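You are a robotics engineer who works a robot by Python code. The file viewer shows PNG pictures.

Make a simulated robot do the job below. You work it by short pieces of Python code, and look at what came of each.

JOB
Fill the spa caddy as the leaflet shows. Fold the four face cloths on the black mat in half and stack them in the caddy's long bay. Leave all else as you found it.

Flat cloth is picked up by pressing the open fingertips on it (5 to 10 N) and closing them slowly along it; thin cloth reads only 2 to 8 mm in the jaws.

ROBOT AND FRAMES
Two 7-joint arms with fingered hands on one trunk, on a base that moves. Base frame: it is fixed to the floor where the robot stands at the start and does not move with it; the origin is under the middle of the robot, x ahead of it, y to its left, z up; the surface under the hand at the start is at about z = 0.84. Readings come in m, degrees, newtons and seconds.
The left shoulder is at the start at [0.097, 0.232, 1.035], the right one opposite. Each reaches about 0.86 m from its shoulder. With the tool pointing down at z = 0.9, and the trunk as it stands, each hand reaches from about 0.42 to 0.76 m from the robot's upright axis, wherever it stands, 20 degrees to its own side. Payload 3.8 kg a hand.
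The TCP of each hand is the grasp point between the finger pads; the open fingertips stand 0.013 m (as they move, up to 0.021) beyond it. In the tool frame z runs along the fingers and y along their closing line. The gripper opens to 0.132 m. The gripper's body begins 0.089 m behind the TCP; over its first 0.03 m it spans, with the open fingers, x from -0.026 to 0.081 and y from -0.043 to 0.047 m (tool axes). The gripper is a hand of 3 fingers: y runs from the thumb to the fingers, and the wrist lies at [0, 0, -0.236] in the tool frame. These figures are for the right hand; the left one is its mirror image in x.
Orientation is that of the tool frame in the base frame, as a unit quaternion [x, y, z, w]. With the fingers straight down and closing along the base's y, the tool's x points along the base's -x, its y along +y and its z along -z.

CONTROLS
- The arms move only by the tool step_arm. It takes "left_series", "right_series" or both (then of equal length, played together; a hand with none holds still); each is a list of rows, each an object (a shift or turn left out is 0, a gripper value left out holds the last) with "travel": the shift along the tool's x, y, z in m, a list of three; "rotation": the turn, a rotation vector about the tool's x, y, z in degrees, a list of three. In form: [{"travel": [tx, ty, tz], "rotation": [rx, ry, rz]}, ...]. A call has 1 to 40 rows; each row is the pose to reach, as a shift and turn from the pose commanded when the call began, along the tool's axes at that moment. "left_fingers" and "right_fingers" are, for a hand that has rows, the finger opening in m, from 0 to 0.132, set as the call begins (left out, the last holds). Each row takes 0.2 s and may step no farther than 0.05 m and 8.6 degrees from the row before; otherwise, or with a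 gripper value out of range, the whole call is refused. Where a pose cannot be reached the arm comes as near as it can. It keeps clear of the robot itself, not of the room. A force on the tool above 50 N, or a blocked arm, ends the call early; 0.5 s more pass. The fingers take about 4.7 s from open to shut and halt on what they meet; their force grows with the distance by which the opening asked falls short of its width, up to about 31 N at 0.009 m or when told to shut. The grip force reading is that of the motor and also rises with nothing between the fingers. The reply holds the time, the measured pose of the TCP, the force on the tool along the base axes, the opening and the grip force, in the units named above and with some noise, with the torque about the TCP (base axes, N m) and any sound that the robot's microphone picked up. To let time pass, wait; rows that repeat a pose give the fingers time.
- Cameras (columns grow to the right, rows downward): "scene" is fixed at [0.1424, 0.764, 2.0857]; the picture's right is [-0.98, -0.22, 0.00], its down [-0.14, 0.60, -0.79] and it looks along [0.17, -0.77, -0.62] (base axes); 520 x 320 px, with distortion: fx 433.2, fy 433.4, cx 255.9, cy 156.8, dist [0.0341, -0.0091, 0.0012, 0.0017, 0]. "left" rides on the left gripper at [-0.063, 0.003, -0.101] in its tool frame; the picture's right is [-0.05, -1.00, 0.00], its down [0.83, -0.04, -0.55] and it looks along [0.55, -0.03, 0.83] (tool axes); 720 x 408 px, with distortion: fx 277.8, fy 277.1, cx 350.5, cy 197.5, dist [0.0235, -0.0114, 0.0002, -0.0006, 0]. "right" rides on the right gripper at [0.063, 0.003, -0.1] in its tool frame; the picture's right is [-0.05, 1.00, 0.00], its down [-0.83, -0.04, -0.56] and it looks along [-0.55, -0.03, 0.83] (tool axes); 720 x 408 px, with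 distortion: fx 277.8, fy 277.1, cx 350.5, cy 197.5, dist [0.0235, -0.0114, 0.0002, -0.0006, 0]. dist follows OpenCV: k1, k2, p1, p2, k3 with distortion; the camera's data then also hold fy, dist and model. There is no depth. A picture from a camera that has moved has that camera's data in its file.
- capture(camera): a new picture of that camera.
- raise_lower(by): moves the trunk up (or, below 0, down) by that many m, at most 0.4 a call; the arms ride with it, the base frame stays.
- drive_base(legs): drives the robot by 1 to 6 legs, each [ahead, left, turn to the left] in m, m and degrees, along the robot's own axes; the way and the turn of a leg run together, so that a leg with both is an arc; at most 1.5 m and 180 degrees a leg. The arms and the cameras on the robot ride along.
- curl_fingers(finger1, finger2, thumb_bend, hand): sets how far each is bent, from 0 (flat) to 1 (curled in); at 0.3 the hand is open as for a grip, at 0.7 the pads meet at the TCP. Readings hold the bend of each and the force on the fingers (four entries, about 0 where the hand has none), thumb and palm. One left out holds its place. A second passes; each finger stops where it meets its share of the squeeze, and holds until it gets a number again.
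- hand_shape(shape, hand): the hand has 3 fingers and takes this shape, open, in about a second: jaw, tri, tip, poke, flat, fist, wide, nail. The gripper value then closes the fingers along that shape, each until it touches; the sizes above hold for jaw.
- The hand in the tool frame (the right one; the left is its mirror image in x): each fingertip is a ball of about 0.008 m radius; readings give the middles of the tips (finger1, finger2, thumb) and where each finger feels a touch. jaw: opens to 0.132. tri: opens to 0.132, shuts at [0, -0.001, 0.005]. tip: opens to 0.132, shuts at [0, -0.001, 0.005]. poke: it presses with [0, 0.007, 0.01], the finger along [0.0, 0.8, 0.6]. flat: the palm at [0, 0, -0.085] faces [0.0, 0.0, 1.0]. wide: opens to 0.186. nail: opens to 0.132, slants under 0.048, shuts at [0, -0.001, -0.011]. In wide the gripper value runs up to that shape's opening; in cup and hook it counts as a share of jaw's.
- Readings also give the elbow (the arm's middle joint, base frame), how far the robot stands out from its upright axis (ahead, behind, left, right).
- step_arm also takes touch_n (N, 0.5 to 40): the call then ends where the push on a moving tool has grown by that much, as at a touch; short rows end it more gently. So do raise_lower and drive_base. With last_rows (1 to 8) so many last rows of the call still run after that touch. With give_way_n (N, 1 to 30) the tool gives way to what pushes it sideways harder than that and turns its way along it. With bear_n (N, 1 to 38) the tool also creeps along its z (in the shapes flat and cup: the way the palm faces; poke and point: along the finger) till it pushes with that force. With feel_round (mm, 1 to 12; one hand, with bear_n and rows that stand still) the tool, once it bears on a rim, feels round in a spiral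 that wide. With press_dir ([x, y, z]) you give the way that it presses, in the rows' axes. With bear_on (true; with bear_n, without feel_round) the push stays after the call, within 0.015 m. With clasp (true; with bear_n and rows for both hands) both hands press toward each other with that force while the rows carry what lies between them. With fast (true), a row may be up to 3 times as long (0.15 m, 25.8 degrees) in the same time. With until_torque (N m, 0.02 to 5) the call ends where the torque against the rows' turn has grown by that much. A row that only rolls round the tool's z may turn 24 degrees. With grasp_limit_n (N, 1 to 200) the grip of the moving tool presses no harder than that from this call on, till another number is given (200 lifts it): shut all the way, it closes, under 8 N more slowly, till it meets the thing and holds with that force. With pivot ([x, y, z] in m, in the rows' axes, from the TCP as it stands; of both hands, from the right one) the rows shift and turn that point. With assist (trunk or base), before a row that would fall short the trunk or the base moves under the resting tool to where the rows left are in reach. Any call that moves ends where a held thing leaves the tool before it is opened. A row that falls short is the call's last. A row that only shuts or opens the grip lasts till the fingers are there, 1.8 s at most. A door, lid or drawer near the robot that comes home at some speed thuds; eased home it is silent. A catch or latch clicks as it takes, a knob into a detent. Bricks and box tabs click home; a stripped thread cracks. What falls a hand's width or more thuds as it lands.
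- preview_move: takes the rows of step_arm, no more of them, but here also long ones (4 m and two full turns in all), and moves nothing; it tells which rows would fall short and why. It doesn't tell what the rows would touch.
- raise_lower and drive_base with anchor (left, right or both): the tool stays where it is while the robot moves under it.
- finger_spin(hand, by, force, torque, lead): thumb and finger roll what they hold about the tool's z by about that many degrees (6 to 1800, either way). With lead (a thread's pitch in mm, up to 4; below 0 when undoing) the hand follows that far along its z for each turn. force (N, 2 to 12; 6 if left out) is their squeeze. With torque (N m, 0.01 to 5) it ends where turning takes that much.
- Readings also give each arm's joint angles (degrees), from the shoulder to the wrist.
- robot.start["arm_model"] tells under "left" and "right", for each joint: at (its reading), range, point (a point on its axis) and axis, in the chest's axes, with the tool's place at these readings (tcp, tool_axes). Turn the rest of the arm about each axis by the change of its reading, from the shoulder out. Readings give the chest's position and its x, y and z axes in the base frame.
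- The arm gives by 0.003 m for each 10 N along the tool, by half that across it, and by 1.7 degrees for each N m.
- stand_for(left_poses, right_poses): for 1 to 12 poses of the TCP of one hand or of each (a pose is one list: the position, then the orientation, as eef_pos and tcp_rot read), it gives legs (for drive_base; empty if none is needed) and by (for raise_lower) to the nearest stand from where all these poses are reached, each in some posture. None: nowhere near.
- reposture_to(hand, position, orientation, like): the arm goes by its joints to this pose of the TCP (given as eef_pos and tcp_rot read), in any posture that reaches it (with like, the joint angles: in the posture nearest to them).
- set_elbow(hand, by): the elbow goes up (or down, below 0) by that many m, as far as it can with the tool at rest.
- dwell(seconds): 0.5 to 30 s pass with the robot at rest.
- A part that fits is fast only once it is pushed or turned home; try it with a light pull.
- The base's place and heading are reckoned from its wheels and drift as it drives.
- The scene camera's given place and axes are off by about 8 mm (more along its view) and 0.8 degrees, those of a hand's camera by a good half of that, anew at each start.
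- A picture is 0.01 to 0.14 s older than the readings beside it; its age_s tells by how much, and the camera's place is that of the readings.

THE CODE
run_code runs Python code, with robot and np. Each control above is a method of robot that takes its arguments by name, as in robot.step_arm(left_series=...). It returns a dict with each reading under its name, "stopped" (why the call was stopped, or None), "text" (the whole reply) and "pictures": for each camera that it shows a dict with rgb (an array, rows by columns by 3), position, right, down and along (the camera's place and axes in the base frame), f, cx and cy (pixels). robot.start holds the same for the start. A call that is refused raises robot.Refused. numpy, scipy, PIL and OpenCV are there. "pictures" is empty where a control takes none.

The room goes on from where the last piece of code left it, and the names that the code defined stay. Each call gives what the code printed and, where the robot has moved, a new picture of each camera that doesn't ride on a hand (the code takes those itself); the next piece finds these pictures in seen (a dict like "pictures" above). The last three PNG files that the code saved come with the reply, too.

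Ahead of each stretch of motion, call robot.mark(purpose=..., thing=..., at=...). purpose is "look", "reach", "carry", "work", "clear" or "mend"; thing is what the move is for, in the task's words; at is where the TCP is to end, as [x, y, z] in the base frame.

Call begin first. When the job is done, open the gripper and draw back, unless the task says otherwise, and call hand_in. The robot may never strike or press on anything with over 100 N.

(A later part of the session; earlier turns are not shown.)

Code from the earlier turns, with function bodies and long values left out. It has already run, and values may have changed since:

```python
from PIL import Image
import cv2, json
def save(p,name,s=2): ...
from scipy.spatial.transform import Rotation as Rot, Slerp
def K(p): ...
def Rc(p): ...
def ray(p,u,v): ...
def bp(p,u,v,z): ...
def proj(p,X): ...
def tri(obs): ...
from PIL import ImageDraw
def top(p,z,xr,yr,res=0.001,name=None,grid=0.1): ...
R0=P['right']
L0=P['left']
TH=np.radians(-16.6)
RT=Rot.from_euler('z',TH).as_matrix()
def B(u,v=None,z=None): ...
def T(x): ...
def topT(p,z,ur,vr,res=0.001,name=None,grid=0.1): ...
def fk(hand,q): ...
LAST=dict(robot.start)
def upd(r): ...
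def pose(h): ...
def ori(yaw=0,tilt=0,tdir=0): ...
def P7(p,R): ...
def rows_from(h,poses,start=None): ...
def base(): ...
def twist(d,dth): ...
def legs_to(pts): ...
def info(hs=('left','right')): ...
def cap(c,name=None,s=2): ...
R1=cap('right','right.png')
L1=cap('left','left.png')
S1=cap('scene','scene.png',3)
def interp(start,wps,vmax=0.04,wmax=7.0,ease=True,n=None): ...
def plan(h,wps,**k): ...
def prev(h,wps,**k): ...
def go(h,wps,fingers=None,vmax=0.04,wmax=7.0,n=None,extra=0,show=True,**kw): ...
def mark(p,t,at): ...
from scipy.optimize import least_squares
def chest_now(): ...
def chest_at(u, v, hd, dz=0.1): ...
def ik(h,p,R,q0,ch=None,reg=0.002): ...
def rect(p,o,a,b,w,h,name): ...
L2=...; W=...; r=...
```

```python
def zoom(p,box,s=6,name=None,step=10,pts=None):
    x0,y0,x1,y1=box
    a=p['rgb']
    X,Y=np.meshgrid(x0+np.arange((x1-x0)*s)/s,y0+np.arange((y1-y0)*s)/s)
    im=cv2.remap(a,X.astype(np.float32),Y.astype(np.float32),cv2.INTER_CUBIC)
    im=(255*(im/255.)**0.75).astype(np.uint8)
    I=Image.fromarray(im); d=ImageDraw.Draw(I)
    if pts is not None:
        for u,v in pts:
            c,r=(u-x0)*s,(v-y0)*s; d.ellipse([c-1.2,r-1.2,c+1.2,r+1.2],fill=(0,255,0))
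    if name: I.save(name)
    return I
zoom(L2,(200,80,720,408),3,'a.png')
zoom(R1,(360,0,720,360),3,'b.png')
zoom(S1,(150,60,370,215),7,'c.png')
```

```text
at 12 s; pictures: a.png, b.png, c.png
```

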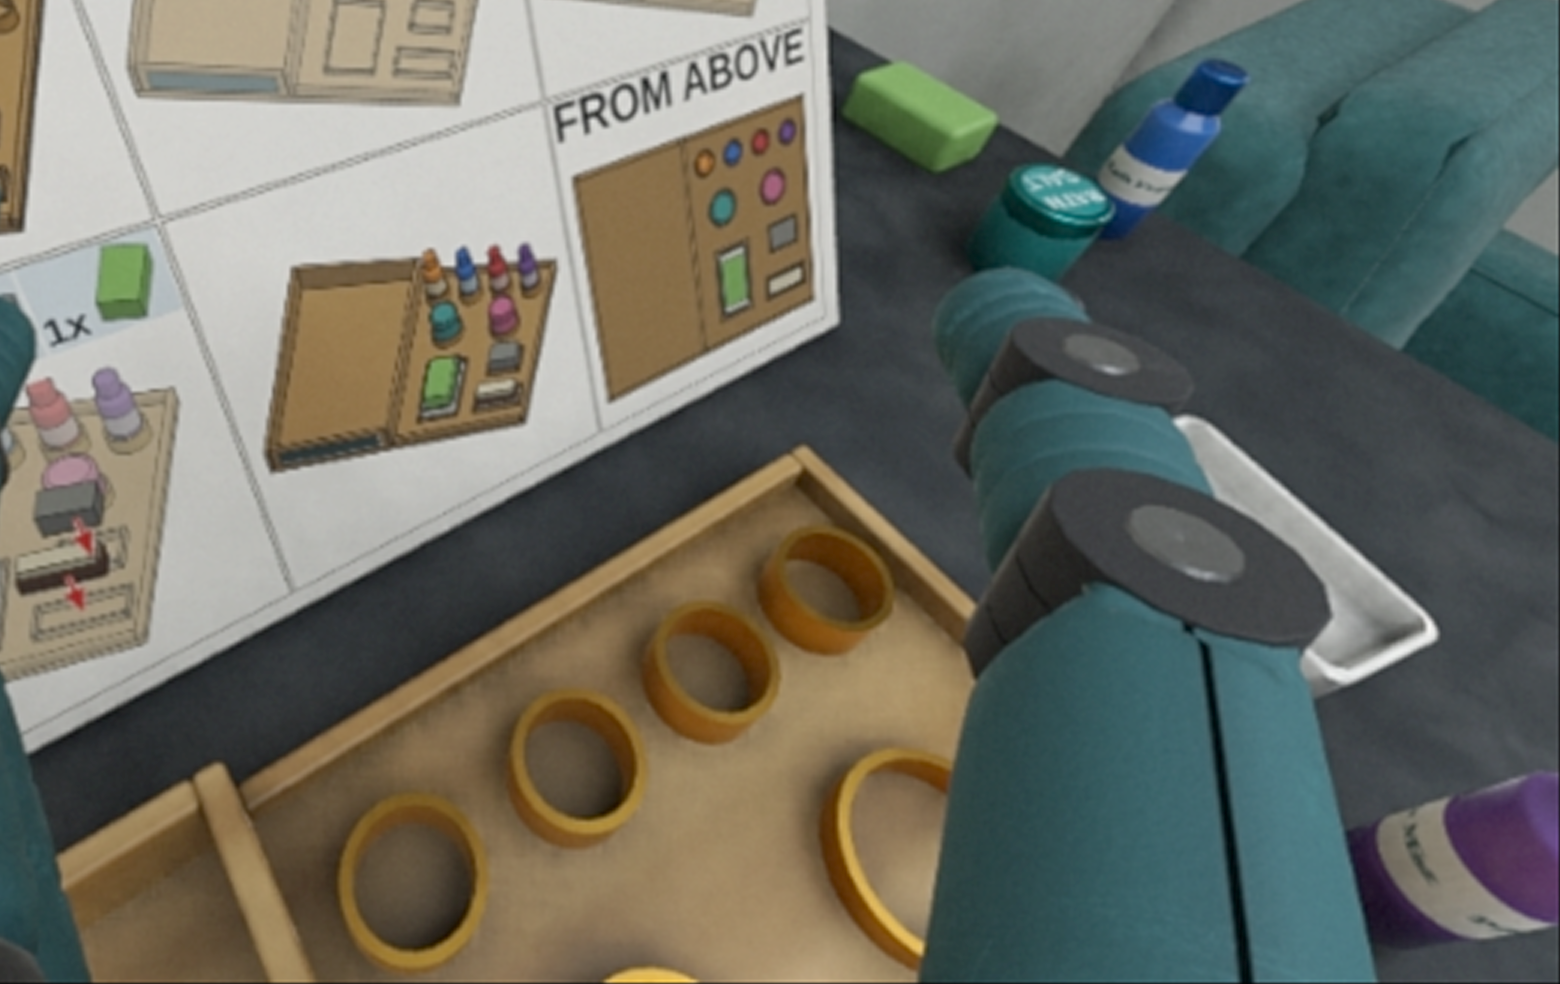

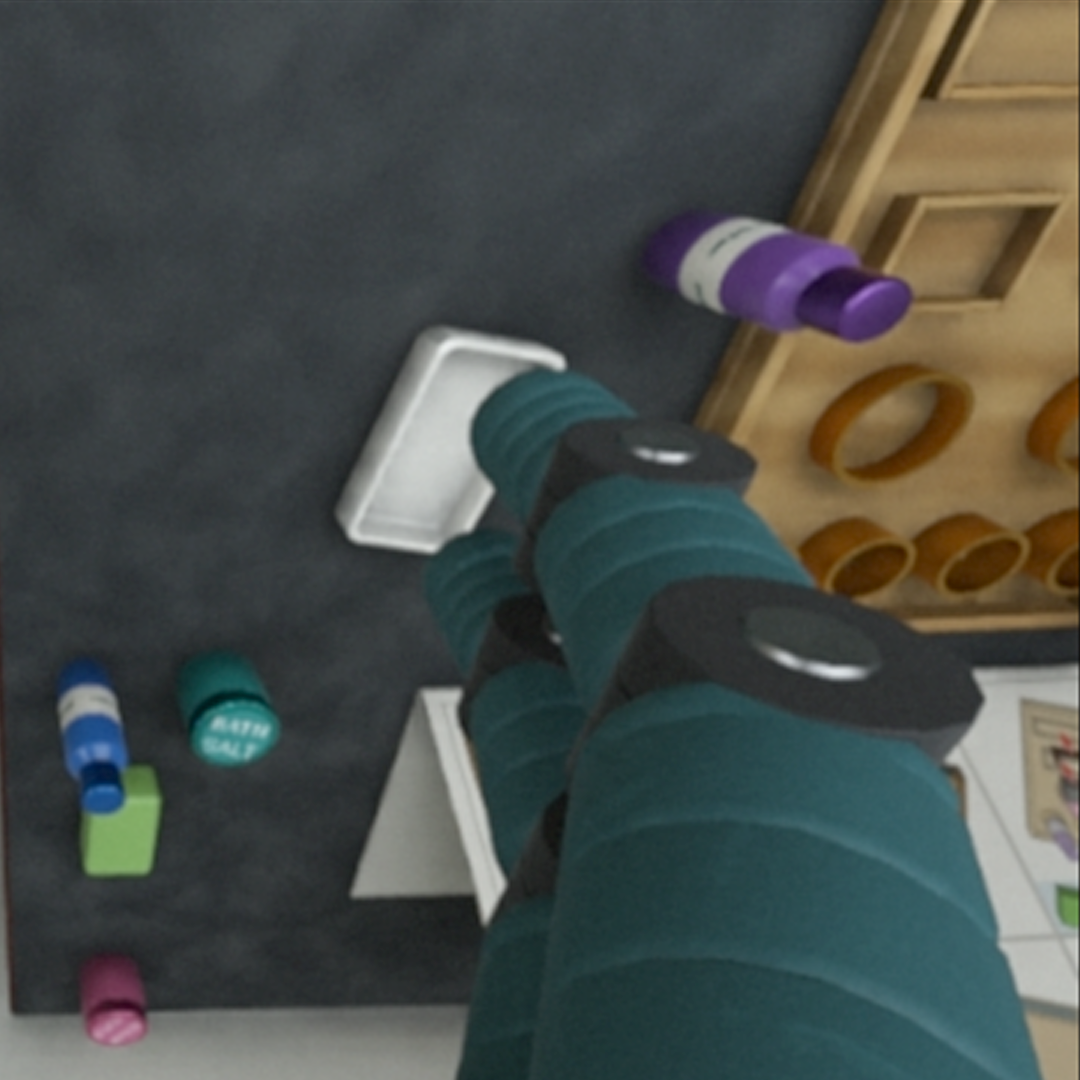

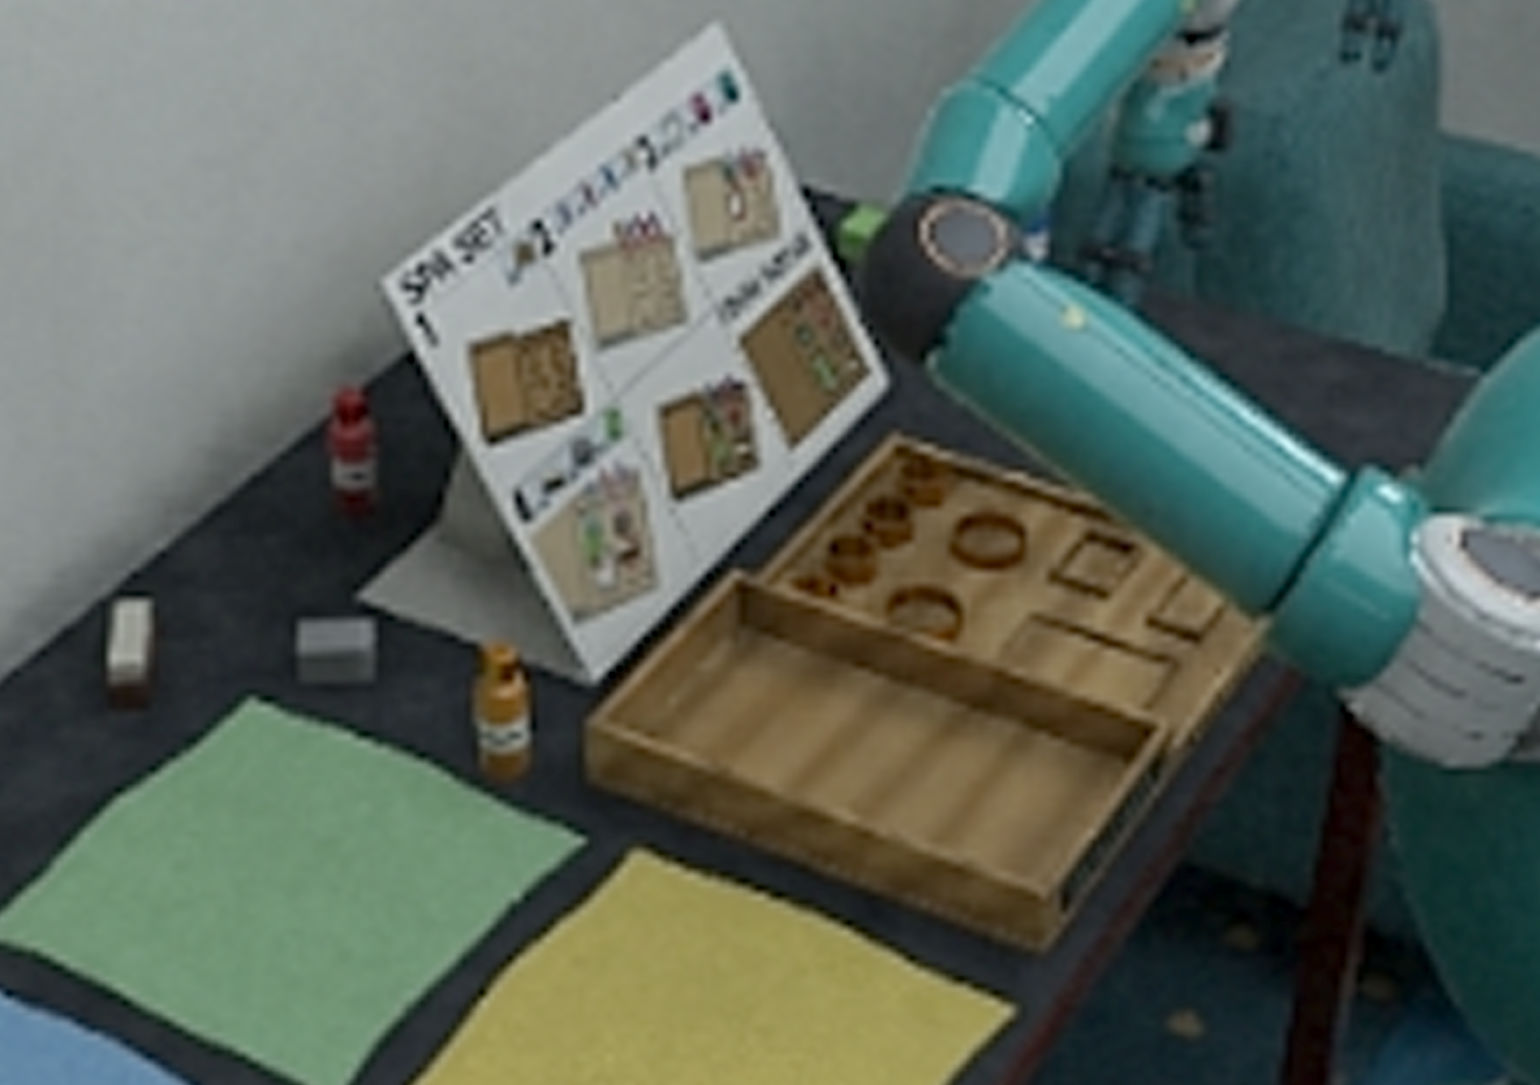

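```python
VIEWS={'S':(S1,'scene',0),'R0':(R0,'right',0),'L0':(L0,'left',0),'R1':(R1,'right',1),'L1':(L1,'left',1),'L2':(L2,'left',1)}
OBS=[]
def ob(view,d,o=(0,0),s=1,half=False,sig=0.7):
    for k,(a,b) in d.items():
        off=(0.5/s-0.5) if half else 0
        OBS.append((view,k,o[0]+a/s+off,o[1]+b/s+off,sig))
ob('L2',dict(r1=(413,881),r2=(579,762),r3=(715,664),r4=(833,579),cRR=(806,446),lBR=(839,325),teal=(1062,194),blue=(1222,71),divR=(208,766),dNR=(1437,632)),(200,80),3)
ob('R1',dict(r3=(984,562),r4=(869,566),j2=(905,424),lBR=(421,689),teal=(235,735),blue=(102,796),purple=(876,309),pink=(117,1027),pNR=(918,196),pNL=(1062,195),pFL=(1003,308),bFR=(940,95),tRR=(11,1013),plateRR=(352,897),dNR=(437,329)),(360,0),3)
ob('S',dict(cRR=(896,433),lBR=(889,385),lBL=(593,683),lTL=(380,284),lTR=(718,21),divR=(737,567),cRL=(586,718),cFL=(1052,902),divF=(1166,727),j2=(989,534),j1=(925,606),r3=(889,513),r2=(852,550),orange=(499,650),red=(348,393),yFR=(634,850),yNR=(1016,1012),gFR=(250,697),gNR=(587,840),plateRL=(357,598)),(150,60),7,sig=0.5)
ob('S',dict(teal=(871,298),blue=(893,257),purple=(953,353),yFL=(618,658),yNL=(790,742),kNR=(780,765),kNL=(657,931),gNL=(598,654),gFL=(444,580),bNR=(580,671),bFR_=(428,598),kFR=(606,677),tFR=(1090,348)),s=3,half=True,sig=0.6)
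ob('R0',dict(yFR=(556,423),yFL=(950,502),yNL=(1277,60),kNR=(1352,73),gNR=(562,462),gNL=(935,535),gFR=(522,681),gFL=(798,717),bNR=(979,538),bFR_=(833,720),kFR=(998,510),orange=(451,662),cRL=(452,538),divR=(93,481)),s=2,half=True,sig=1)
ob('L0',dict(yNL=(1110,281),kNR=(1047,266),kNL=(519,45)),s=2,half=True,sig=1)
ob('L1',dict(purple=(1040,127),pNR=(843,136),pNL=(739,131),pFL=(745,39),bFR=(853,197),cFL=(192,298),divF=(496,311),yNR=(172,277),tFR=(1280,344),dNR=(1166,60)),s=2,half=True,sig=0.8)
ZP={k:(0.843,0.003) for k in 'yFR yNR yFL yNL gFR gNR gNL gFL kNR kNL kFR bNR bFR_ lBR lBL plateRR plateRL'.split()}
ZP.update(tRR=(0.84,0.003),tFR=(0.84,0.003))
SAMEZ=[['r1','r2','r3','r4'],['j1','j2'],['purple','blue','orange','red'],['teal','pink'],['pNR','pNL','pFL','bFR'],['cRL','cFL','divF','divR'],['lTL','lTR'],'yFR yNR yFL yNL gFR gNR gNL gFL kNR kNL kFR bNR bFR_'.split(),['lBR','lBL','plateRR','plateRL','tRR','tFR']]
SAMEV=[['lTL','lBL'],['lTR','lBR']]
def camT(p):
    q=dict(p)
    for k in ['position','right','down','along']: q[k]=T(p[k])
    return q
def corr(p,m,e=np.zeros(6),d=np.zeros(3),piv=(0.5,-0.7)):
    """p raw picture -> corrected picture dict in table coords"""
    q=camT(p); Rm=Rc(q).T; U,_,Vt=np.linalg.svd(Rm); Rm=U@Vt
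    pos=q['position']+Rm@(m[:3]+e[:3]); Rm=Rm@Rot.from_rotvec(m[3:]+e[3:]).as_matrix()
    Rz=Rot.from_euler('z',d[2]).as_matrix(); pv=np.array([piv[0],piv[1],0])
    pos=Rz@(pos-pv)+pv+[d[0],d[1],0]; Rm=Rz@Rm
    q['position']=pos; q['right'],q['down'],q['along']=Rm.T
    return q
PT={}; MOUNT={c:np.zeros(6) for c in ['left','right','scene']}; VE={}; DR={}
def solveBA(verbose=True):
    names=sorted({o[1] for o in OBS}); vs=list(VIEWS); stands=sorted({v[2] for v in VIEWS.values()}-{1})
    for n in names:
        if n not in PT:
            o=[o for o in OBS if o[1]==n][0]; PT[n]=bp(camT(VIEWS[o[0]][0]),o[2],o[3],0.86)
    x0=np.concatenate([PT[n] for n in names]+[MOUNT[c] for c in MOUNT]+[VE.get(v,np.zeros(6)) for v in vs]+[DR.get(s,np.zeros(3)) for s in stands])
    def unpack(x):
        i=3*len(names); pt=dict(zip(names,x[:i].reshape(-1,3))); mo=dict(zip(MOUNT,x[i:i+18].reshape(3,6))); i+=18
        ve=dict(zip(vs,x[i:i+6*len(vs)].reshape(-1,6))); i+=6*len(vs); dr=dict(zip(stands,x[i:].reshape(-1,3))); dr[1]=np.zeros(3)
        return pt,mo,ve,dr
    byv={v:[o for o in OBS if o[0]==v] for v in vs}
    uvs={v:np.array([[o[2],o[3],o[4]] for o in byv[v]]) for v in vs}
    def f(x,det=False):
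        pt,mo,ve,dr=unpack(x); r=[]; D=[]
        for v in vs:
            if not byv[v]: continue
            p,c,s=VIEWS[v]; q=corr(p,mo[c],ve[v],dr[s]); e=proj(q,[pt[o[1]] for o in byv[v]])-uvs[v][:,:2]
            r.append((e/uvs[v][:,2:]).ravel()); D+=[(v,o[1],ee.round(1)) for o,ee in zip(byv[v],e) if np.abs(ee).max()>1.3*o[4]]
        if det: return D
        for c in mo: r.append(mo[c]/(np.array([.008,.008,.012,.014,.014,.014]) if c=='scene' else np.array([.003,.003,.004,.007,.007,.007])))
        for v in vs: r.append(ve[v]/np.array([.002,.002,.002,.003,.003,.003]))
        for s in stands: r.append(dr[s]/[.02,.02,.02])
        r.append([(pt[n][2]-z)/sg for n,(z,sg) in ZP.items() if n in pt])
        r.append([(pt[n][2]-0.87)/0.2 for n in names])
        for g in SAMEZ:
            g=[n for n in g if n in pt]; r.append([(pt[n][2]-pt[g[0]][2])/0.0005 for n in g[1:]])
        for g in SAMEV: r.append([(pt[g[0]][1]-pt[g[1]][1])/0.003])
        return np.concatenate(r)
    s=least_squares(f,x0,loss='soft_l1',f_scale=2,x_scale=0.003,max_nfev=40)
    pt,mo,ve,dr=unpack(s.x); PT.update(pt); MOUNT.update(mo); VE.update(ve); DR.update(dr)
    if verbose:
        print('cost',s.cost); print(f(s.x,True))
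        for c in mo: print(c,mo[c][:3]*1000,np.degrees(mo[c][3:]))
        for v in ve: print(v,(ve[v][:3]*1000).round(1),np.degrees(ve[v][3:]).round(2))
        print(dr)
def V(v): p,c,s=VIEWS[v]; return corr(p,MOUNT[c],VE[v],DR[s])
solveBA()
for n in sorted(PT): print(n,PT[n])
```

```text
cost 84.64791310770613
[('S', 'divR', array([0.3, 1.7])), ('S', 'cFL', array([-0.8, -0.8])), ('S', 'r3', array([ 0.4, -1.5])), ('S', 'r2', array([ 1. , -1.7])), ('S', 'orange', array([0.1, 0.7])), ('S', 'tFR', array([-0.9, -0.5])), ('R1', 'r3', array([-0.7,  2.1])), ('R1', 'r4', array([-0.3,  3.5])), ('R1', 'teal', array([ 0. , -0.9])), ('R1', 'blue', array([0.2, 1. ])), ('R1', 'purple', array([-0.2, -0.9])), ('R1', 'pFL', array([ 0.2, -1. ])), ('L1', 'pNL', array([ 1.3, -1.7])), ('L1', 'dNR', array([-0.4,  2.1])), ('L2', 'r3', array([-0.1,  1.5])), ('L2', 'r4', array([0.2, 1.1])), ('L2', 'lBR', array([ 0. , -1.2])), ('L2', 'dNR', array([-0.3, -0.9]))]
left [2.017  0.7202 0.0603] [ 1.5174 -0.3544  0.083 ]
right [-6.764   2.9837 11.9779] [-0.2291 -0.0964  0.513 ]
scene [-8.2865 -1.1997 -0.5036] [-0.2647  0.5081 -0.3338]
S [-0.4 -0.  -0. ] [-0.01  0.02 -0.01]
R0 [ 0.4 -0.8  2.4] [ 0.07  0.07 -0.05]
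L0 [0.5 0.3 1.3] [-0.03 -0.    0.03]
R1 [-2.9  2.3 -0.4] [-0.13 -0.08  0.13]
L1 [ 0.8 -1.2 -0.1] [-0.05 -0.05  0.11]
L2 [-0.5  1.2 -1.1] [ 0.24 -0.01 -0.13]
{0: array([ 0.0103, -0.0076,  0.0114]), 1: array([0., 0., 0.])}
bFR [ 0.4787 -0.8696  0.8578]
bFR_ [ 0.9561 -0.1334  0.8437]
bNR [ 0.6935 -0.1288  0.8436]
blue [ 0.7552 -1.1749  0.9313]
cFL [ 0.4059 -0.4689  0.892 ]
cRL [ 0.7203 -0.4701  0.8922]
cRR [ 0.7131 -0.8669  0.8826]
dNR [ 0.5564 -1.0284  0.8535]
divF [ 0.4082 -0.6528  0.8921]
divR [ 0.7145 -0.6467  0.8926]
gFL [ 0.9589 -0.1689  0.8438]
gFR [ 0.957  -0.4274  0.8438]
gNL [ 0.6949 -0.1625  0.8438]
gNR [ 0.692  -0.4207  0.8437]
j1 [ 0.612  -0.7199  0.8625]
j2 [ 0.609  -0.8149  0.8625]
kFR [ 0.6621 -0.1337  0.8439]
kNL [0.4017 0.1347 0.8438]
kNR [ 0.3993 -0.1269  0.8437]
lBL [ 0.7742 -0.5576  0.841 ]
lBR [ 0.7729 -0.9762  0.8409]
lTL [ 0.9231 -0.555   1.1025]
lTR [ 0.925  -0.9803  1.1025]
orange [ 0.7767 -0.4566  0.9316]
pFL [ 0.5585 -0.7974  0.8576]
pNL [ 0.5149 -0.799   0.8574]
pNR [ 0.5133 -0.858   0.8576]
pink [ 1.0598 -1.1493  0.884 ]
plateRL [ 0.9635 -0.5561  0.8409]
plateRR [ 0.9736 -0.9777  0.8409]
purple [ 0.5304 -0.9289  0.9316]
r1 [ 0.6663 -0.6786  0.8933]
r2 [ 0.6675 -0.7277  0.8931]
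r3 [ 0.6677 -0.7754  0.8934]
r4 [ 0.6692 -0.8254  0.8933]
red [ 1.0315 -0.6513  0.9316]
tFR [ 0.386  -1.2084  0.8407]
tRR [ 1.1153 -1.2282  0.8408]
teal [ 0.7604 -1.0972  0.884 ]
yFL [ 0.6645 -0.1677  0.8438]
yFR [ 0.6619 -0.4275  0.8438]
yNL [ 0.4037 -0.1614  0.8438]
yNR [ 0.3995 -0.4168  0.8439]
at 12 s; pictures: none, as the robot has not moved
```

```python
OBS=[(v,{'r3':'r2','r4':'r3'}.get(k,k) if v=='R1' else k,a,b,s) for v,k,a,b,s in OBS]
ob('R1',dict(lBR=(421,689)),(360,0),3) if False else None
solveBA()
for n in sorted(PT): print(n,PT[n])
```

```text
cost 32.91556602960161
[('S', 'cFL', array([-0.7, -0.4])), ('S', 'divF', array([ 0.7, -0.2])), ('S', 'tFR', array([-0.3, -1.1])), ('R1', 'pNL', array([ 1. , -0.2])), ('L1', 'pNL', array([ 1.4, -0.9]))]
left [-1.4892 -1.281   1.8495] [0.3202 0.0457 0.1034]
right [-2.0277  2.7039 12.8507] [-0.0821  0.1779 -0.3579]
scene [-1.9208 -1.7499 -2.7352] [-0.3639  0.2079 -0.9188]
S [-0.1 -0.1 -0.1] [-0.02  0.01 -0.04]
R0 [-0.7  0.   0.6] [ 0.06 -0.05 -0.01]
L0 [-0.7 -0.3  1.4] [-0.   -0.04 -0.02]
R1 [-0.2  1.1  1.1] [-0.08  0.09 -0.05]
L1 [-1.3  0.5  0.3] [-0.05 -0.11  0.  ]
L2 [ 1.3 -0.7 -1.2] [0.11 0.18 0.04]
{0: array([-0.0021, -0.003 ,  0.0049]), 1: array([0., 0., 0.])}
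bFR [ 0.4706 -0.8663  0.8572]
bFR_ [ 0.9426 -0.1228  0.8431]
bNR [ 0.6805 -0.12    0.8429]
blue [ 0.7477 -1.1631  0.9313]
cFL [ 0.3954 -0.4631  0.8886]
cRL [ 0.7141 -0.4628  0.8887]
cRR [ 0.7146 -0.8796  0.8658]
dNR [ 0.5506 -1.023   0.8551]
divF [ 0.3982 -0.6482  0.8887]
divR [ 0.7148 -0.6464  0.8888]
gFL [ 0.9457 -0.1582  0.8431]
gFR [ 0.9465 -0.4169  0.8432]
gNL [ 0.6821 -0.1535  0.8432]
gNR [ 0.6819 -0.4122  0.8431]
j1 [ 0.6035 -0.7134  0.8602]
j2 [ 0.5993 -0.8084  0.8602]
kFR [ 0.6491 -0.1251  0.8432]
kNL [0.3895 0.1411 0.8431]
kNR [ 0.3861 -0.1202  0.843 ]
lBL [ 0.7624 -0.546   0.842 ]
lBR [ 0.7637 -0.9682  0.8419]
lTL [ 0.9147 -0.5455  1.0997]
lTR [ 0.9182 -0.9686  1.0997]
orange [ 0.7671 -0.4472  0.9316]
pFL [ 0.5492 -0.7934  0.8569]
pNL [ 0.5055 -0.7956  0.8566]
pNR [ 0.5048 -0.8543  0.8569]
pink [ 1.0454 -1.1324  0.8851]
plateRL [ 0.95   -0.5421  0.842 ]
plateRR [ 0.9582 -0.9657  0.842 ]
purple [ 0.5236 -0.9247  0.9315]
r1 [ 0.6691 -0.6806  0.8661]
r2 [ 0.6698 -0.7356  0.8662]
r3 [ 0.6705 -0.7898  0.866 ]
r4 [ 0.6714 -0.845   0.8661]
red [ 1.0194 -0.6375  0.9315]
tFR [ 0.3783 -1.2083  0.8418]
tRR [ 1.1027 -1.2088  0.8419]
teal [ 0.7519 -1.0867  0.8851]
yFL [ 0.6519 -0.159   0.8432]
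yFR [ 0.6518 -0.4192  0.8431]
yNL [ 0.3906 -0.1548  0.8432]
yNR [ 0.3888 -0.4132  0.8431]
at 12 s; pictures: none, as the robot has not moved
```

```python
def remap(stand,p,R):
    bp_,h=base(); H=stand[2]+np.degrees(TH); Rz=Rot.from_euler('z',h-H,degrees=True).as_matrix()
    return Rz@(B(p)-B(stand[0],stand[1],0))+np.array([bp_[0],bp_[1],0]),Rz@R
def pv(stand,h,wps,q0=None,names=None):
    rows=rows_from(h,[remap(stand,p,R) for p,R in wps])
    try: t=robot.preview_move(**{h+'_series':rows})['text'].split('\n')[0]
    except robot.Refused as e: t='REFUSED '+str(e)
    print(stand,h,t)
    q=np.array(LAST[h+'_joint angles']) if q0 is None else q0; cur=pose(h); cur=None
    ch=chest_at(*stand,dz=DZ); prevp=None
    for p,R in wps:
        if prevp is not None:
            for pp,RR in interp(prevp,[(B(p),R)],vmax=0.12,wmax=30,ease=False)[:-1]: q=ik(h,pp,RR,q,ch)[0]
        q,e,a,el=ik(h,B(p),R,q,ch); prevp=(B(p),R)
        print('   ',np.round(p,3),q.round(0),'err %.3f %.1f'%(e,a),'elbow',el.round(2))
DZ=0.1
here=(0.125,-0.7266,0.2)
pv(here,'left',[((.767,-.447,1.02),ori(0,20,0)),((.767,-.447,.92),ori(0,20,0)),((.669,-.68,1.0),ori(-20,20,-20)),((.669,-.68,.925),ori(-20,20,-20))])
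pv(here,'left',[((.767,-.447,1.02),ori(0)),((.767,-.447,.92),ori(0)),((.669,-.68,1.0),ori(0)),((.669,-.68,.925),ori(0))])
for st_ in [(0.19,-0.58,-30),(0.19,-0.62,-40),(0.19,-0.5,-30)]:
  pv(st_,'left',[((.767,-.447,1.02),ori(-30,20,-30)),((.95,-.50,1.0),ori(-60,55,-60)),((1.02,-.637,.92),ori(-60,55,-60)),((.95,-.50,1.0),ori(-60,55,-60)),((.72,-.5,1.03),ori(-55,55,-55)),((.67,-.79,1.0),ori(-50,55,-50)),((.67,-.79,.926),ori(-50,55,-50))])
```

```text
(0.125, -0.7266, 0.2) left every row is in reach
    [ 0.767 -0.447  1.02 ] [113.  71. -77.  84. -90.  79. -51.] err 0.000 0.0 elbow [ 0.44 -0.29  1.21]
    [ 0.767 -0.447  0.92 ] [106.  70. -84.  87. -94.  67. -47.] err 0.000 0.0 elbow [ 0.44 -0.28  1.18]
    [ 0.669 -0.68   1.   ] [123.  54. -84. 102. -89.  74. -33.] err 0.000 0.0 elbow [ 0.48 -0.37  1.24]
    [ 0.669 -0.68   0.925] [115.  52. -86. 105. -98.  69. -29.] err 0.000 0.0 elbow [ 0.49 -0.37  1.2 ]
(0.125, -0.7266, 0.2) left every row is in reach
    [ 0.767 -0.447  1.02 ] [122.  55. -93.  52. -70.  93. -69.] err 0.000 0.0 elbow [ 0.48 -0.37  1.23]
    [ 0.767 -0.447  0.92 ] [113.  56. -95.  58. -72.  82. -66.] err 0.000 0.0 elbow [ 0.49 -0.35  1.19]
    [ 0.669 -0.68   1.   ] [129.  43. -94.  79. -66.  84. -31.] err 0.000 0.0 elbow [ 0.49 -0.44  1.26]
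    [ 0.669 -0.68   0.925] [121.  42. -93.  82. -73.  79. -28.] err 0.000 0.0 elbow [ 0.51 -0.43  1.21]
(0.19, -0.58, -30) left left hand would fall short: row 6, 7 (row 6: joint 2 at its end (1 is at the shoulder); short by 0.023 m and 0.0 degrees; another posture of the arm reaches the last pose; with assist the robot looks for a place from which the rows are in reach)
    [ 0.767 -0.447  1.02 ] [ 76. 118. -47. 123. -77.  70. -56.] err 0.000 0.0 elbow [ 0.53 -0.16  1.25]
    [ 0.95 -0.5   1.  ] [  48.   97.  -30.   86.  -50.   38. -131.] err 0.000 0.0 elbow [ 0.6  -0.18  1.15]
    [ 1.02  -0.637  0.92 ] [  68.   64.  -34.   62.  -81.   44. -124.] err 0.000 0.0 elbow [ 0.67 -0.31  1.05]
    [ 0.95 -0.5   1.  ] [  37.   81.   -0.   85.  -76.   54. -120.] err 0.000 0.0 elbow [ 0.6  -0.19  1.07]
    [ 0.72 -0.5   1.03] [-20.  77.  55. 139. -95.  51. -76.] err 0.000 0.0 elbow [ 0.47 -0.09  1.09]
    [ 0.67 -0.79  1.  ] [ -64.  146.   90.  129. -141.   57.   -2.] err 0.012 3.3 elbow [ 0.65 -0.35  1.21]
    [ 0.67  -0.79   0.926] [ -65.  146.   77.  129. -156.   48.    8.] err 0.028 6.4 elbow [ 0.65 -0.34  1.2 ]
(0.19, -0.62, -40) left left hand would fall short: row 6, 7 (row 6: joint 1, 4 at its end (1 is at the shoulder); short by 0.267 m and 4.0 degrees; another posture of the arm reaches the last pose; with assist the robot looks for a place from which the rows are in reach)
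    [ 0.767 -0.447  1.02 ] [109. 140. -83. 127. -77.  74. -67.] err 0.000 0.0 elbow [ 0.49 -0.19  1.22]
    [ 0.95 -0.5   1.  ] [ 117.  123. -115.   90.  -25.   36. -155.] err 0.000 0.0 elbow [ 0.58 -0.23  1.21]
    [ 1.02  -0.637  0.92 ] [  46.   87.  -31.   73.  -56.   34. -132.] err 0.000 0.0 elbow [ 0.67 -0.31  1.1 ]
    [ 0.95 -0.5   1.  ] [   1.   76.   40.   87.  -75.   61. -125.] err 0.000 0.0 elbow [ 0.59 -0.22  1.05]
    [ 0.72 -0.5   1.03] [-24.  51.  73. 141. -85.  68. -93.] err 0.000 0.0 elbow [ 0.43 -0.16  1.  ]
    [ 0.67 -0.79  1.  ] [ -51.  132.   73.  143. -143.   63.    9.] err 0.000 0.0 elbow [ 0.67 -0.39  1.24]
    [ 0.67  -0.79   0.926] [ -51.  141.   56.  141. -163.   63.   26.] err 0.000 0.0 elbow [ 0.67 -0.44  1.24]
(0.19, -0.5, -30) left every row is in reach
    [ 0.767 -0.447  1.02 ] [ 97. 101. -60. 122. -86.  80. -42.] err 0.000 0.0 elbow [ 0.6  -0.12  1.21]
    [ 0.95 -0.5   1.  ] [  67.   90.  -45.   89.  -68.   36. -113.] err 0.000 0.0 elbow [ 0.63 -0.13  1.14]
    [ 1.02  -0.637  0.92 ] [  80.   58.  -49.   57.  -81.   38. -118.] err 0.000 0.0 elbow [ 0.69 -0.29  1.06]
    [ 0.95 -0.5   1.  ] [  60.   87.  -33.   88.  -74.   40. -110.] err 0.000 0.0 elbow [ 0.63 -0.13  1.12]
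    [ 0.72 -0.5   1.03] [  37.  136.  -26.  143. -158.   11.   12.] err 0.000 0.1 elbow [ 0.49 -0.12  1.33]
    [ 0.67 -0.79  1.  ] [ -65.  146.   90.  122. -141.   42.   -6.] err 0.061 12.6 elbow [ 0.65 -0.27  1.21]
    [ 0.67  -0.79   0.926] [ -65.  146.   79.  122. -152.   36.    3.] err 0.081 13.9 elbow [ 0.65 -0.26  1.2 ]
at 12 s; pictures: scene
```

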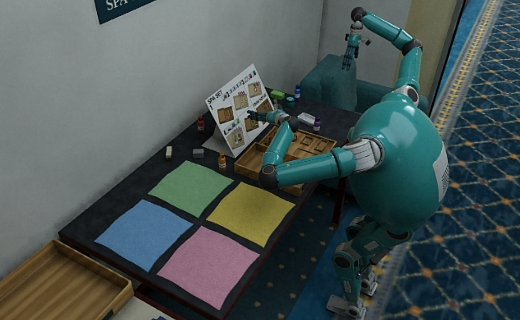

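```python
W=[((.735,-.55,1.04),ori(-12,28,-12)),((.767,-.447,.985),ori(0))]
r=prev('left',W)
if 'short' not in r['text']:
    mark('reach','orange bottle',(.767,-.447,.925)); go('left',W,fingers=0.05,wmax=6)
    print(LAST['left_fingertips'])
    L3=cap('left'); zoom(L3,(0,0,720,408),2,'left.png')
```

```text
every row is in reach
left fingertips at the last pose, as now bent (base frame): [[0.639, -0.58, 0.978], [0.616, -0.573, 0.978], [0.585, -0.719, 0.98]]
t 16.0 baseT [ 0.1249 -0.7267] 0.2 stopped None
left T [ 0.7659 -0.4473  0.9834] z [-0. -0. -1.] y [-0.  1. -0.] gap 0.0498 gf 0.1 F [-0.3, -0.2, -0.2] q [105.9, 53.0, -63.0, 53.4, -92.3, 101.2, -65.8]
[[-0.0128, 0.033, 0.0049], [0.0116, 0.0332, 0.0054], [0.0008, -0.0338, 0.0042]]
at 16 s; pictures: scene, left.png
```

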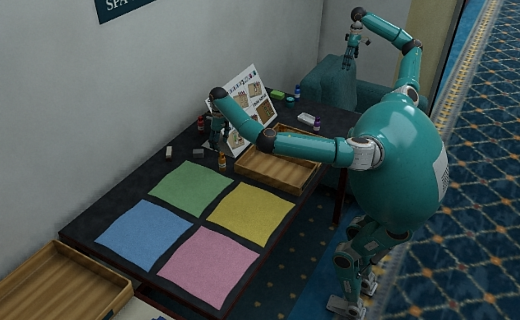

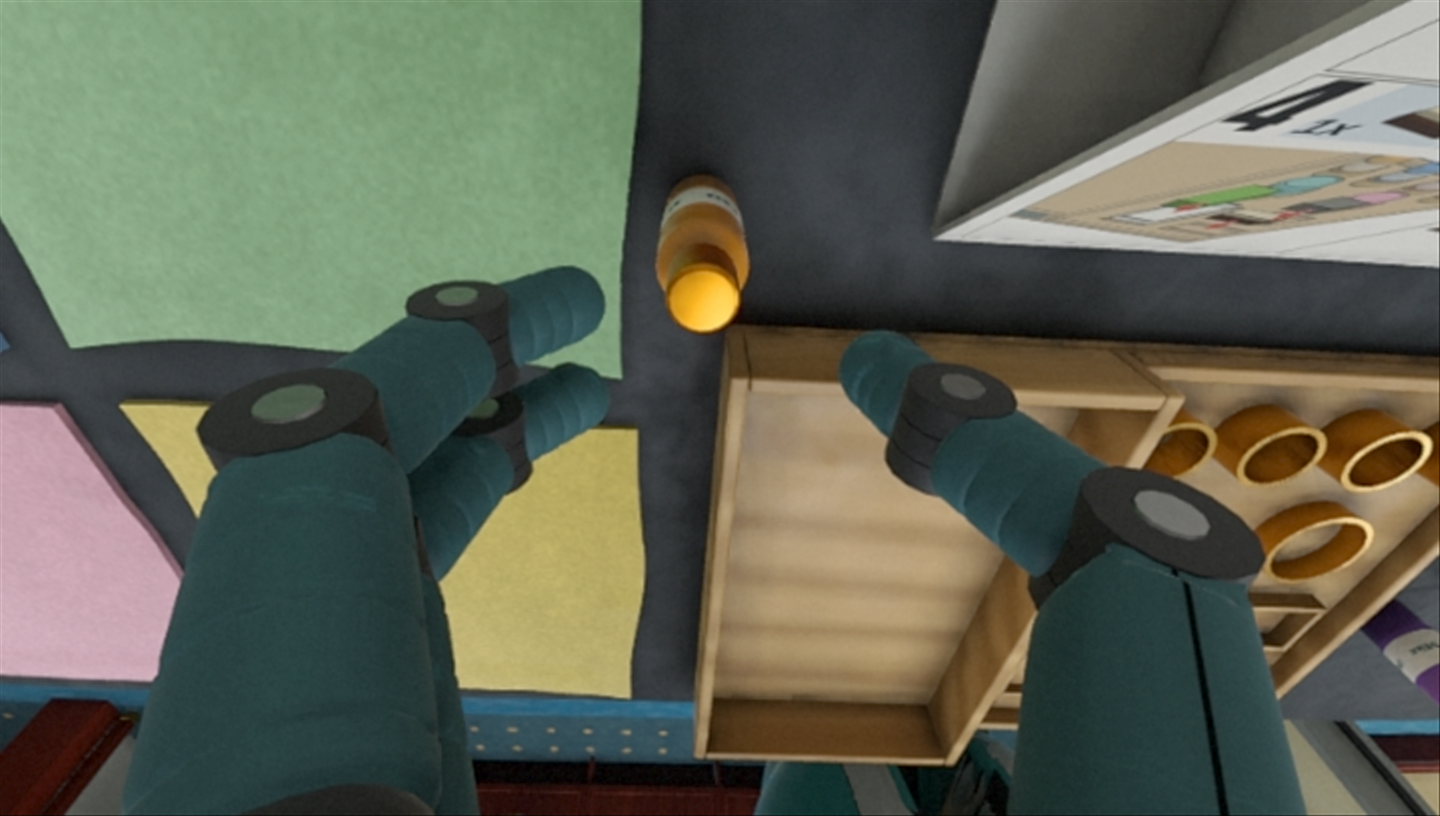

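```python
VIEWS['L3']=(L3,'left',1)
ob('L3',dict(orange=(703,297),gNR=(622,379),gNL=(71,348),yFR=(638,429),yFL=(120,403),yNR=(631,697),lBL=(935,238),cRL=(729,376),cFL=(697,755),r2=(1282,456),r3=(1386,460),j2=(1320,547),kFR=(58,403),divF=(950,765),divR=(1175,397)),s=2,sig=0.7)
solveBA()
def circ(c,r,n=40,ax=(0,0,1)):
    a=np.linspace(0,2*np.pi,n,endpoint=False); return np.array(c)+np.stack([r*np.cos(a),r*np.sin(a),0*a],1)
def toolT(h):
    p,R=pose(h); return T(p),RT.T@R
def ball(q,c,r,n=30):
    d=c-q['position']; d/=np.linalg.norm(d); a=np.cross(d,[0,1,0.1]); a/=np.linalg.norm(a); b=np.cross(d,a); t=np.linspace(0,2*np.pi,n,endpoint=False)
    return c+r*(np.outer(np.cos(t),a)+np.outer(np.sin(t),b))
q=corr(L3,MOUNT['left']); p,R=toolT('left')
o=bp(q,703/2,297/2,0.9315); print('orange',o,PT['orange'],'tcp',p)
pts=np.vstack([ball(q,p+R@t,0.008) for t in np.array(LAST['left_fingertips'])]+[circ(o,0.0105),circ(o-[0,0,0.03],0.0145),circ(o-[0,0,0.09],0.0145)])
zoom(L3,(240,70,480,230),6,'a.png',pts=proj(q,pts))
for uv,x in [((228,148),-0.022),((143,203),-0.023),((481,193),-0.01),((586,257),-0.011)]:
    d=R.T@ray(q,*uv); oo=R.T@(q['position']-p); print(oo+d*(x-oo[0])/d[0])
for n in ['r1','r2','r3','r4','j1','j2','cRL','divR','red','blue','purple']: print(n,PT[n])
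```

```text
cost 49.70880268200277
[('S', 'divR', array([-0.6,  1. ])), ('S', 'cRL', array([-0. ,  0.7])), ('S', 'cFL', array([-0.7, -0.4])), ('S', 'divF', array([0.9, 0.1])), ('S', 'gNL', array([-1.2, -0.1])), ('S', 'tFR', array([-0.5, -1.2])), ('R1', 'j2', array([-0.4,  1.1])), ('R1', 'pNL', array([ 0.9, -0.2])), ('L1', 'pNL', array([ 1.3, -0.9])), ('L1', 'divF', array([-1. ,  0.3])), ('L2', 'r2', array([ 0. , -1.2])), ('L2', 'divR', array([-0.1,  0.9])), ('L3', 'divR', array([ 1.1, -0.2]))]
left [-0.5174 -2.6146  1.1722] [ 0.3843 -0.2551  0.0912]
right [-1.9587  2.863  14.5214] [-0.1803  0.2832 -0.2786]
scene [-3.3727 -1.11   -1.1897] [-0.366   0.2223 -0.9021]
S [-0.2 -0.1 -0. ] [-0.02  0.01 -0.04]
R0 [-0.4 -0.   0.7] [ 0.07 -0.01  0.03]
L0 [-0.4 -0.1  1.2] [-0.01 -0.02 -0.03]
R1 [-0.4  1.2  1.1] [-0.1   0.06 -0.08]
L1 [-0.8  0.6  0.4] [-0.05  0.03  0.05]
L2 [ 1.2 -0.5 -2.2] [0.08 0.14 0.05]
L3 [-0.2 -1.1  0.7] [ 0.05 -0.21 -0.05]
{0: array([-0.0009, -0.0045,  0.0028]), 1: array([0., 0., 0.])}
orange [ 0.7663 -0.449   0.9315] [ 0.7675 -0.4481  0.9315] tcp [ 0.7659 -0.4473  0.9834]
[-0.022   0.0442 -0.0035]
[-0.023   0.0509 -0.0405]
[-0.01   -0.0502 -0.0073]
[-0.011  -0.0659 -0.0409]
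r1 [ 0.6694 -0.6801  0.8666]
r2 [ 0.6709 -0.736   0.8667]
r3 [ 0.6715 -0.7901  0.8665]
r4 [ 0.6723 -0.845   0.8666]
j1 [ 0.6049 -0.7131  0.8604]
j2 [ 0.602  -0.8086  0.8604]
cRL [ 0.7154 -0.462   0.8882]
divR [ 0.7152 -0.6451  0.8881]
red [ 1.0206 -0.6386  0.9315]
blue [ 0.7494 -1.163   0.9313]
purple [ 0.5251 -0.9251  0.9315]
at 16 s; pictures: a.png
```

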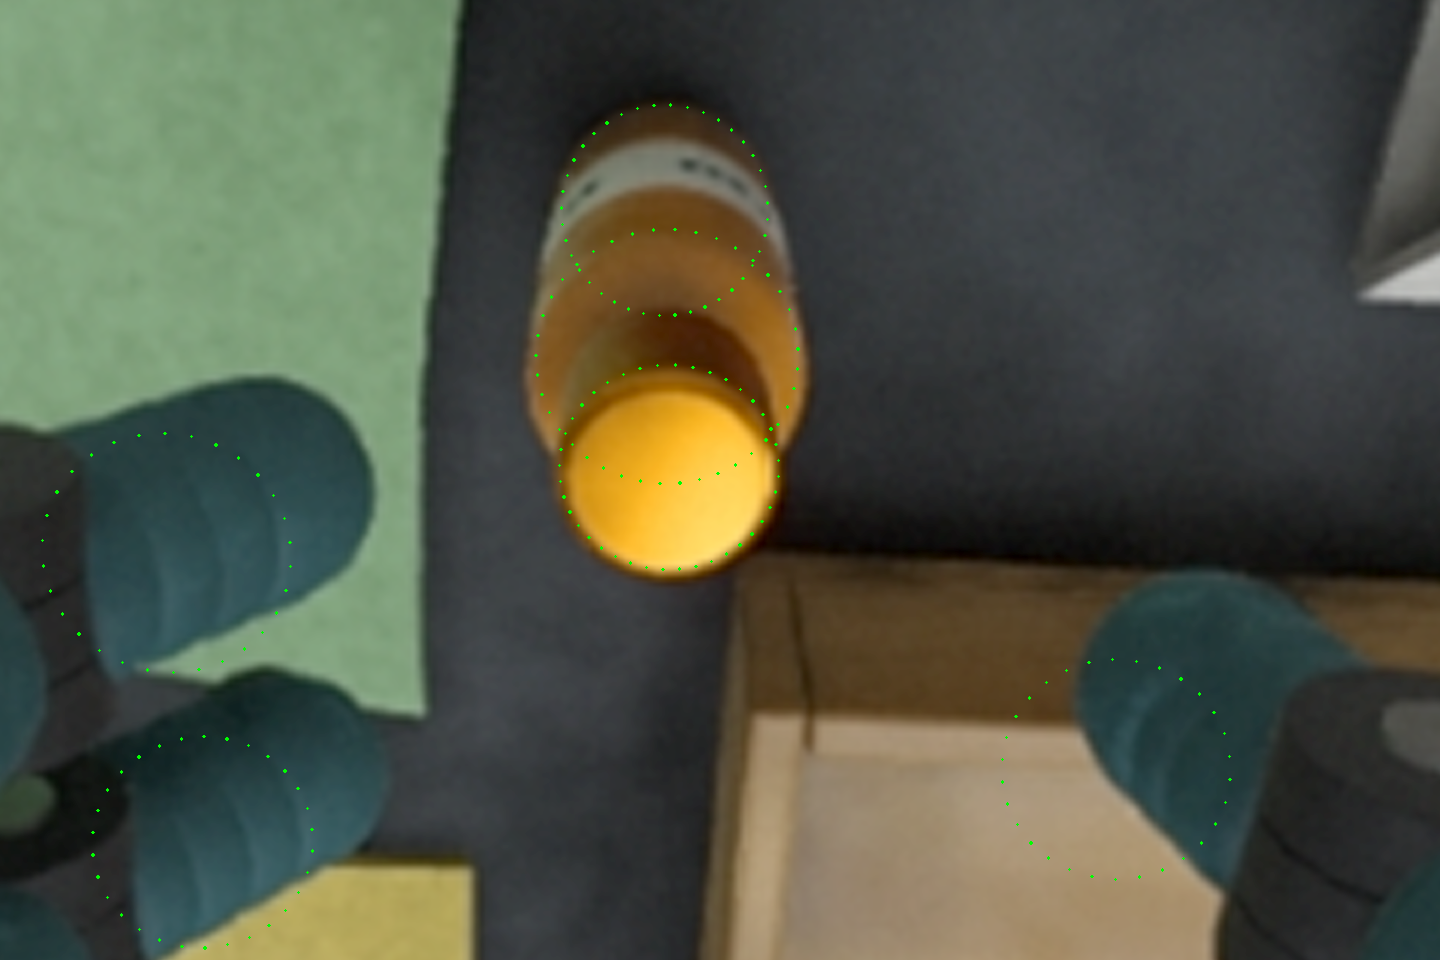

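```python
def toolcam(pic,rd,h):
    p=np.array(rd[h+'_eef_pos']);R=Rot.from_quat(rd[h+'_tcp_rot']).as_matrix()
    q=dict(pic); q['position']=RT@(R.T@(pic['position']-p))
    for k in ['right','down','along']: q[k]=RT@(R.T@pic[k])
    return q   # so that camT(q) is in tool coords
TC={'left':toolcam(L0,robot.start,'left'),'right':toolcam(R0,robot.start,'right')}
TC3=toolcam(L3,LAST,'left')
for q in [TC['left'],TC3,TC['right']]: print([camT(q)[k] for k in ['position','right','down','along']])
ims=[]
for h,pic in [('left',L1),('right',R1)]:
    q=corr(TC[h],np.zeros(6)); tips=np.array(robot.start[h+'_fingertips'])
    pts=np.vstack([ball(q,t,0.008) for t in tips]); print(proj(q,tips))
    ims.append(np.hstack([np.array(zoom(pic,(110,110,230,230),6,pts=proj(q,pts))),np.array(zoom(pic,(485,110,605,230),6,pts=proj(q,pts)))]))
Image.fromarray(np.vstack(ims)).save('a.png')
```

```text
[array([-0.0623,  0.0018, -0.0995]), array([-0.0525, -0.9986, -0.0025]), array([ 0.8319, -0.0424, -0.5533]), array([ 0.5523, -0.0311,  0.833 ])]
[array([-0.0627,  0.0016, -0.0995]), array([-0.0541, -0.9986, -0.0021]), array([ 0.8314, -0.0438, -0.5538]), array([ 0.5529, -0.0317,  0.8327])]
[array([ 0.0625,  0.0023, -0.1008]), array([-0.0495,  0.9988,  0.0023]), array([-0.8299, -0.0398, -0.5563]), array([-0.5556, -0.0295,  0.8309])]
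[[163.9275 151.1217]
 [180.4074 200.134 ]
 [516.7769 192.557 ]]
[[532.7852 146.7023]
 [517.6991 198.4153]
 [181.6723 189.9773]]
at 16 s; pictures: a.png
```

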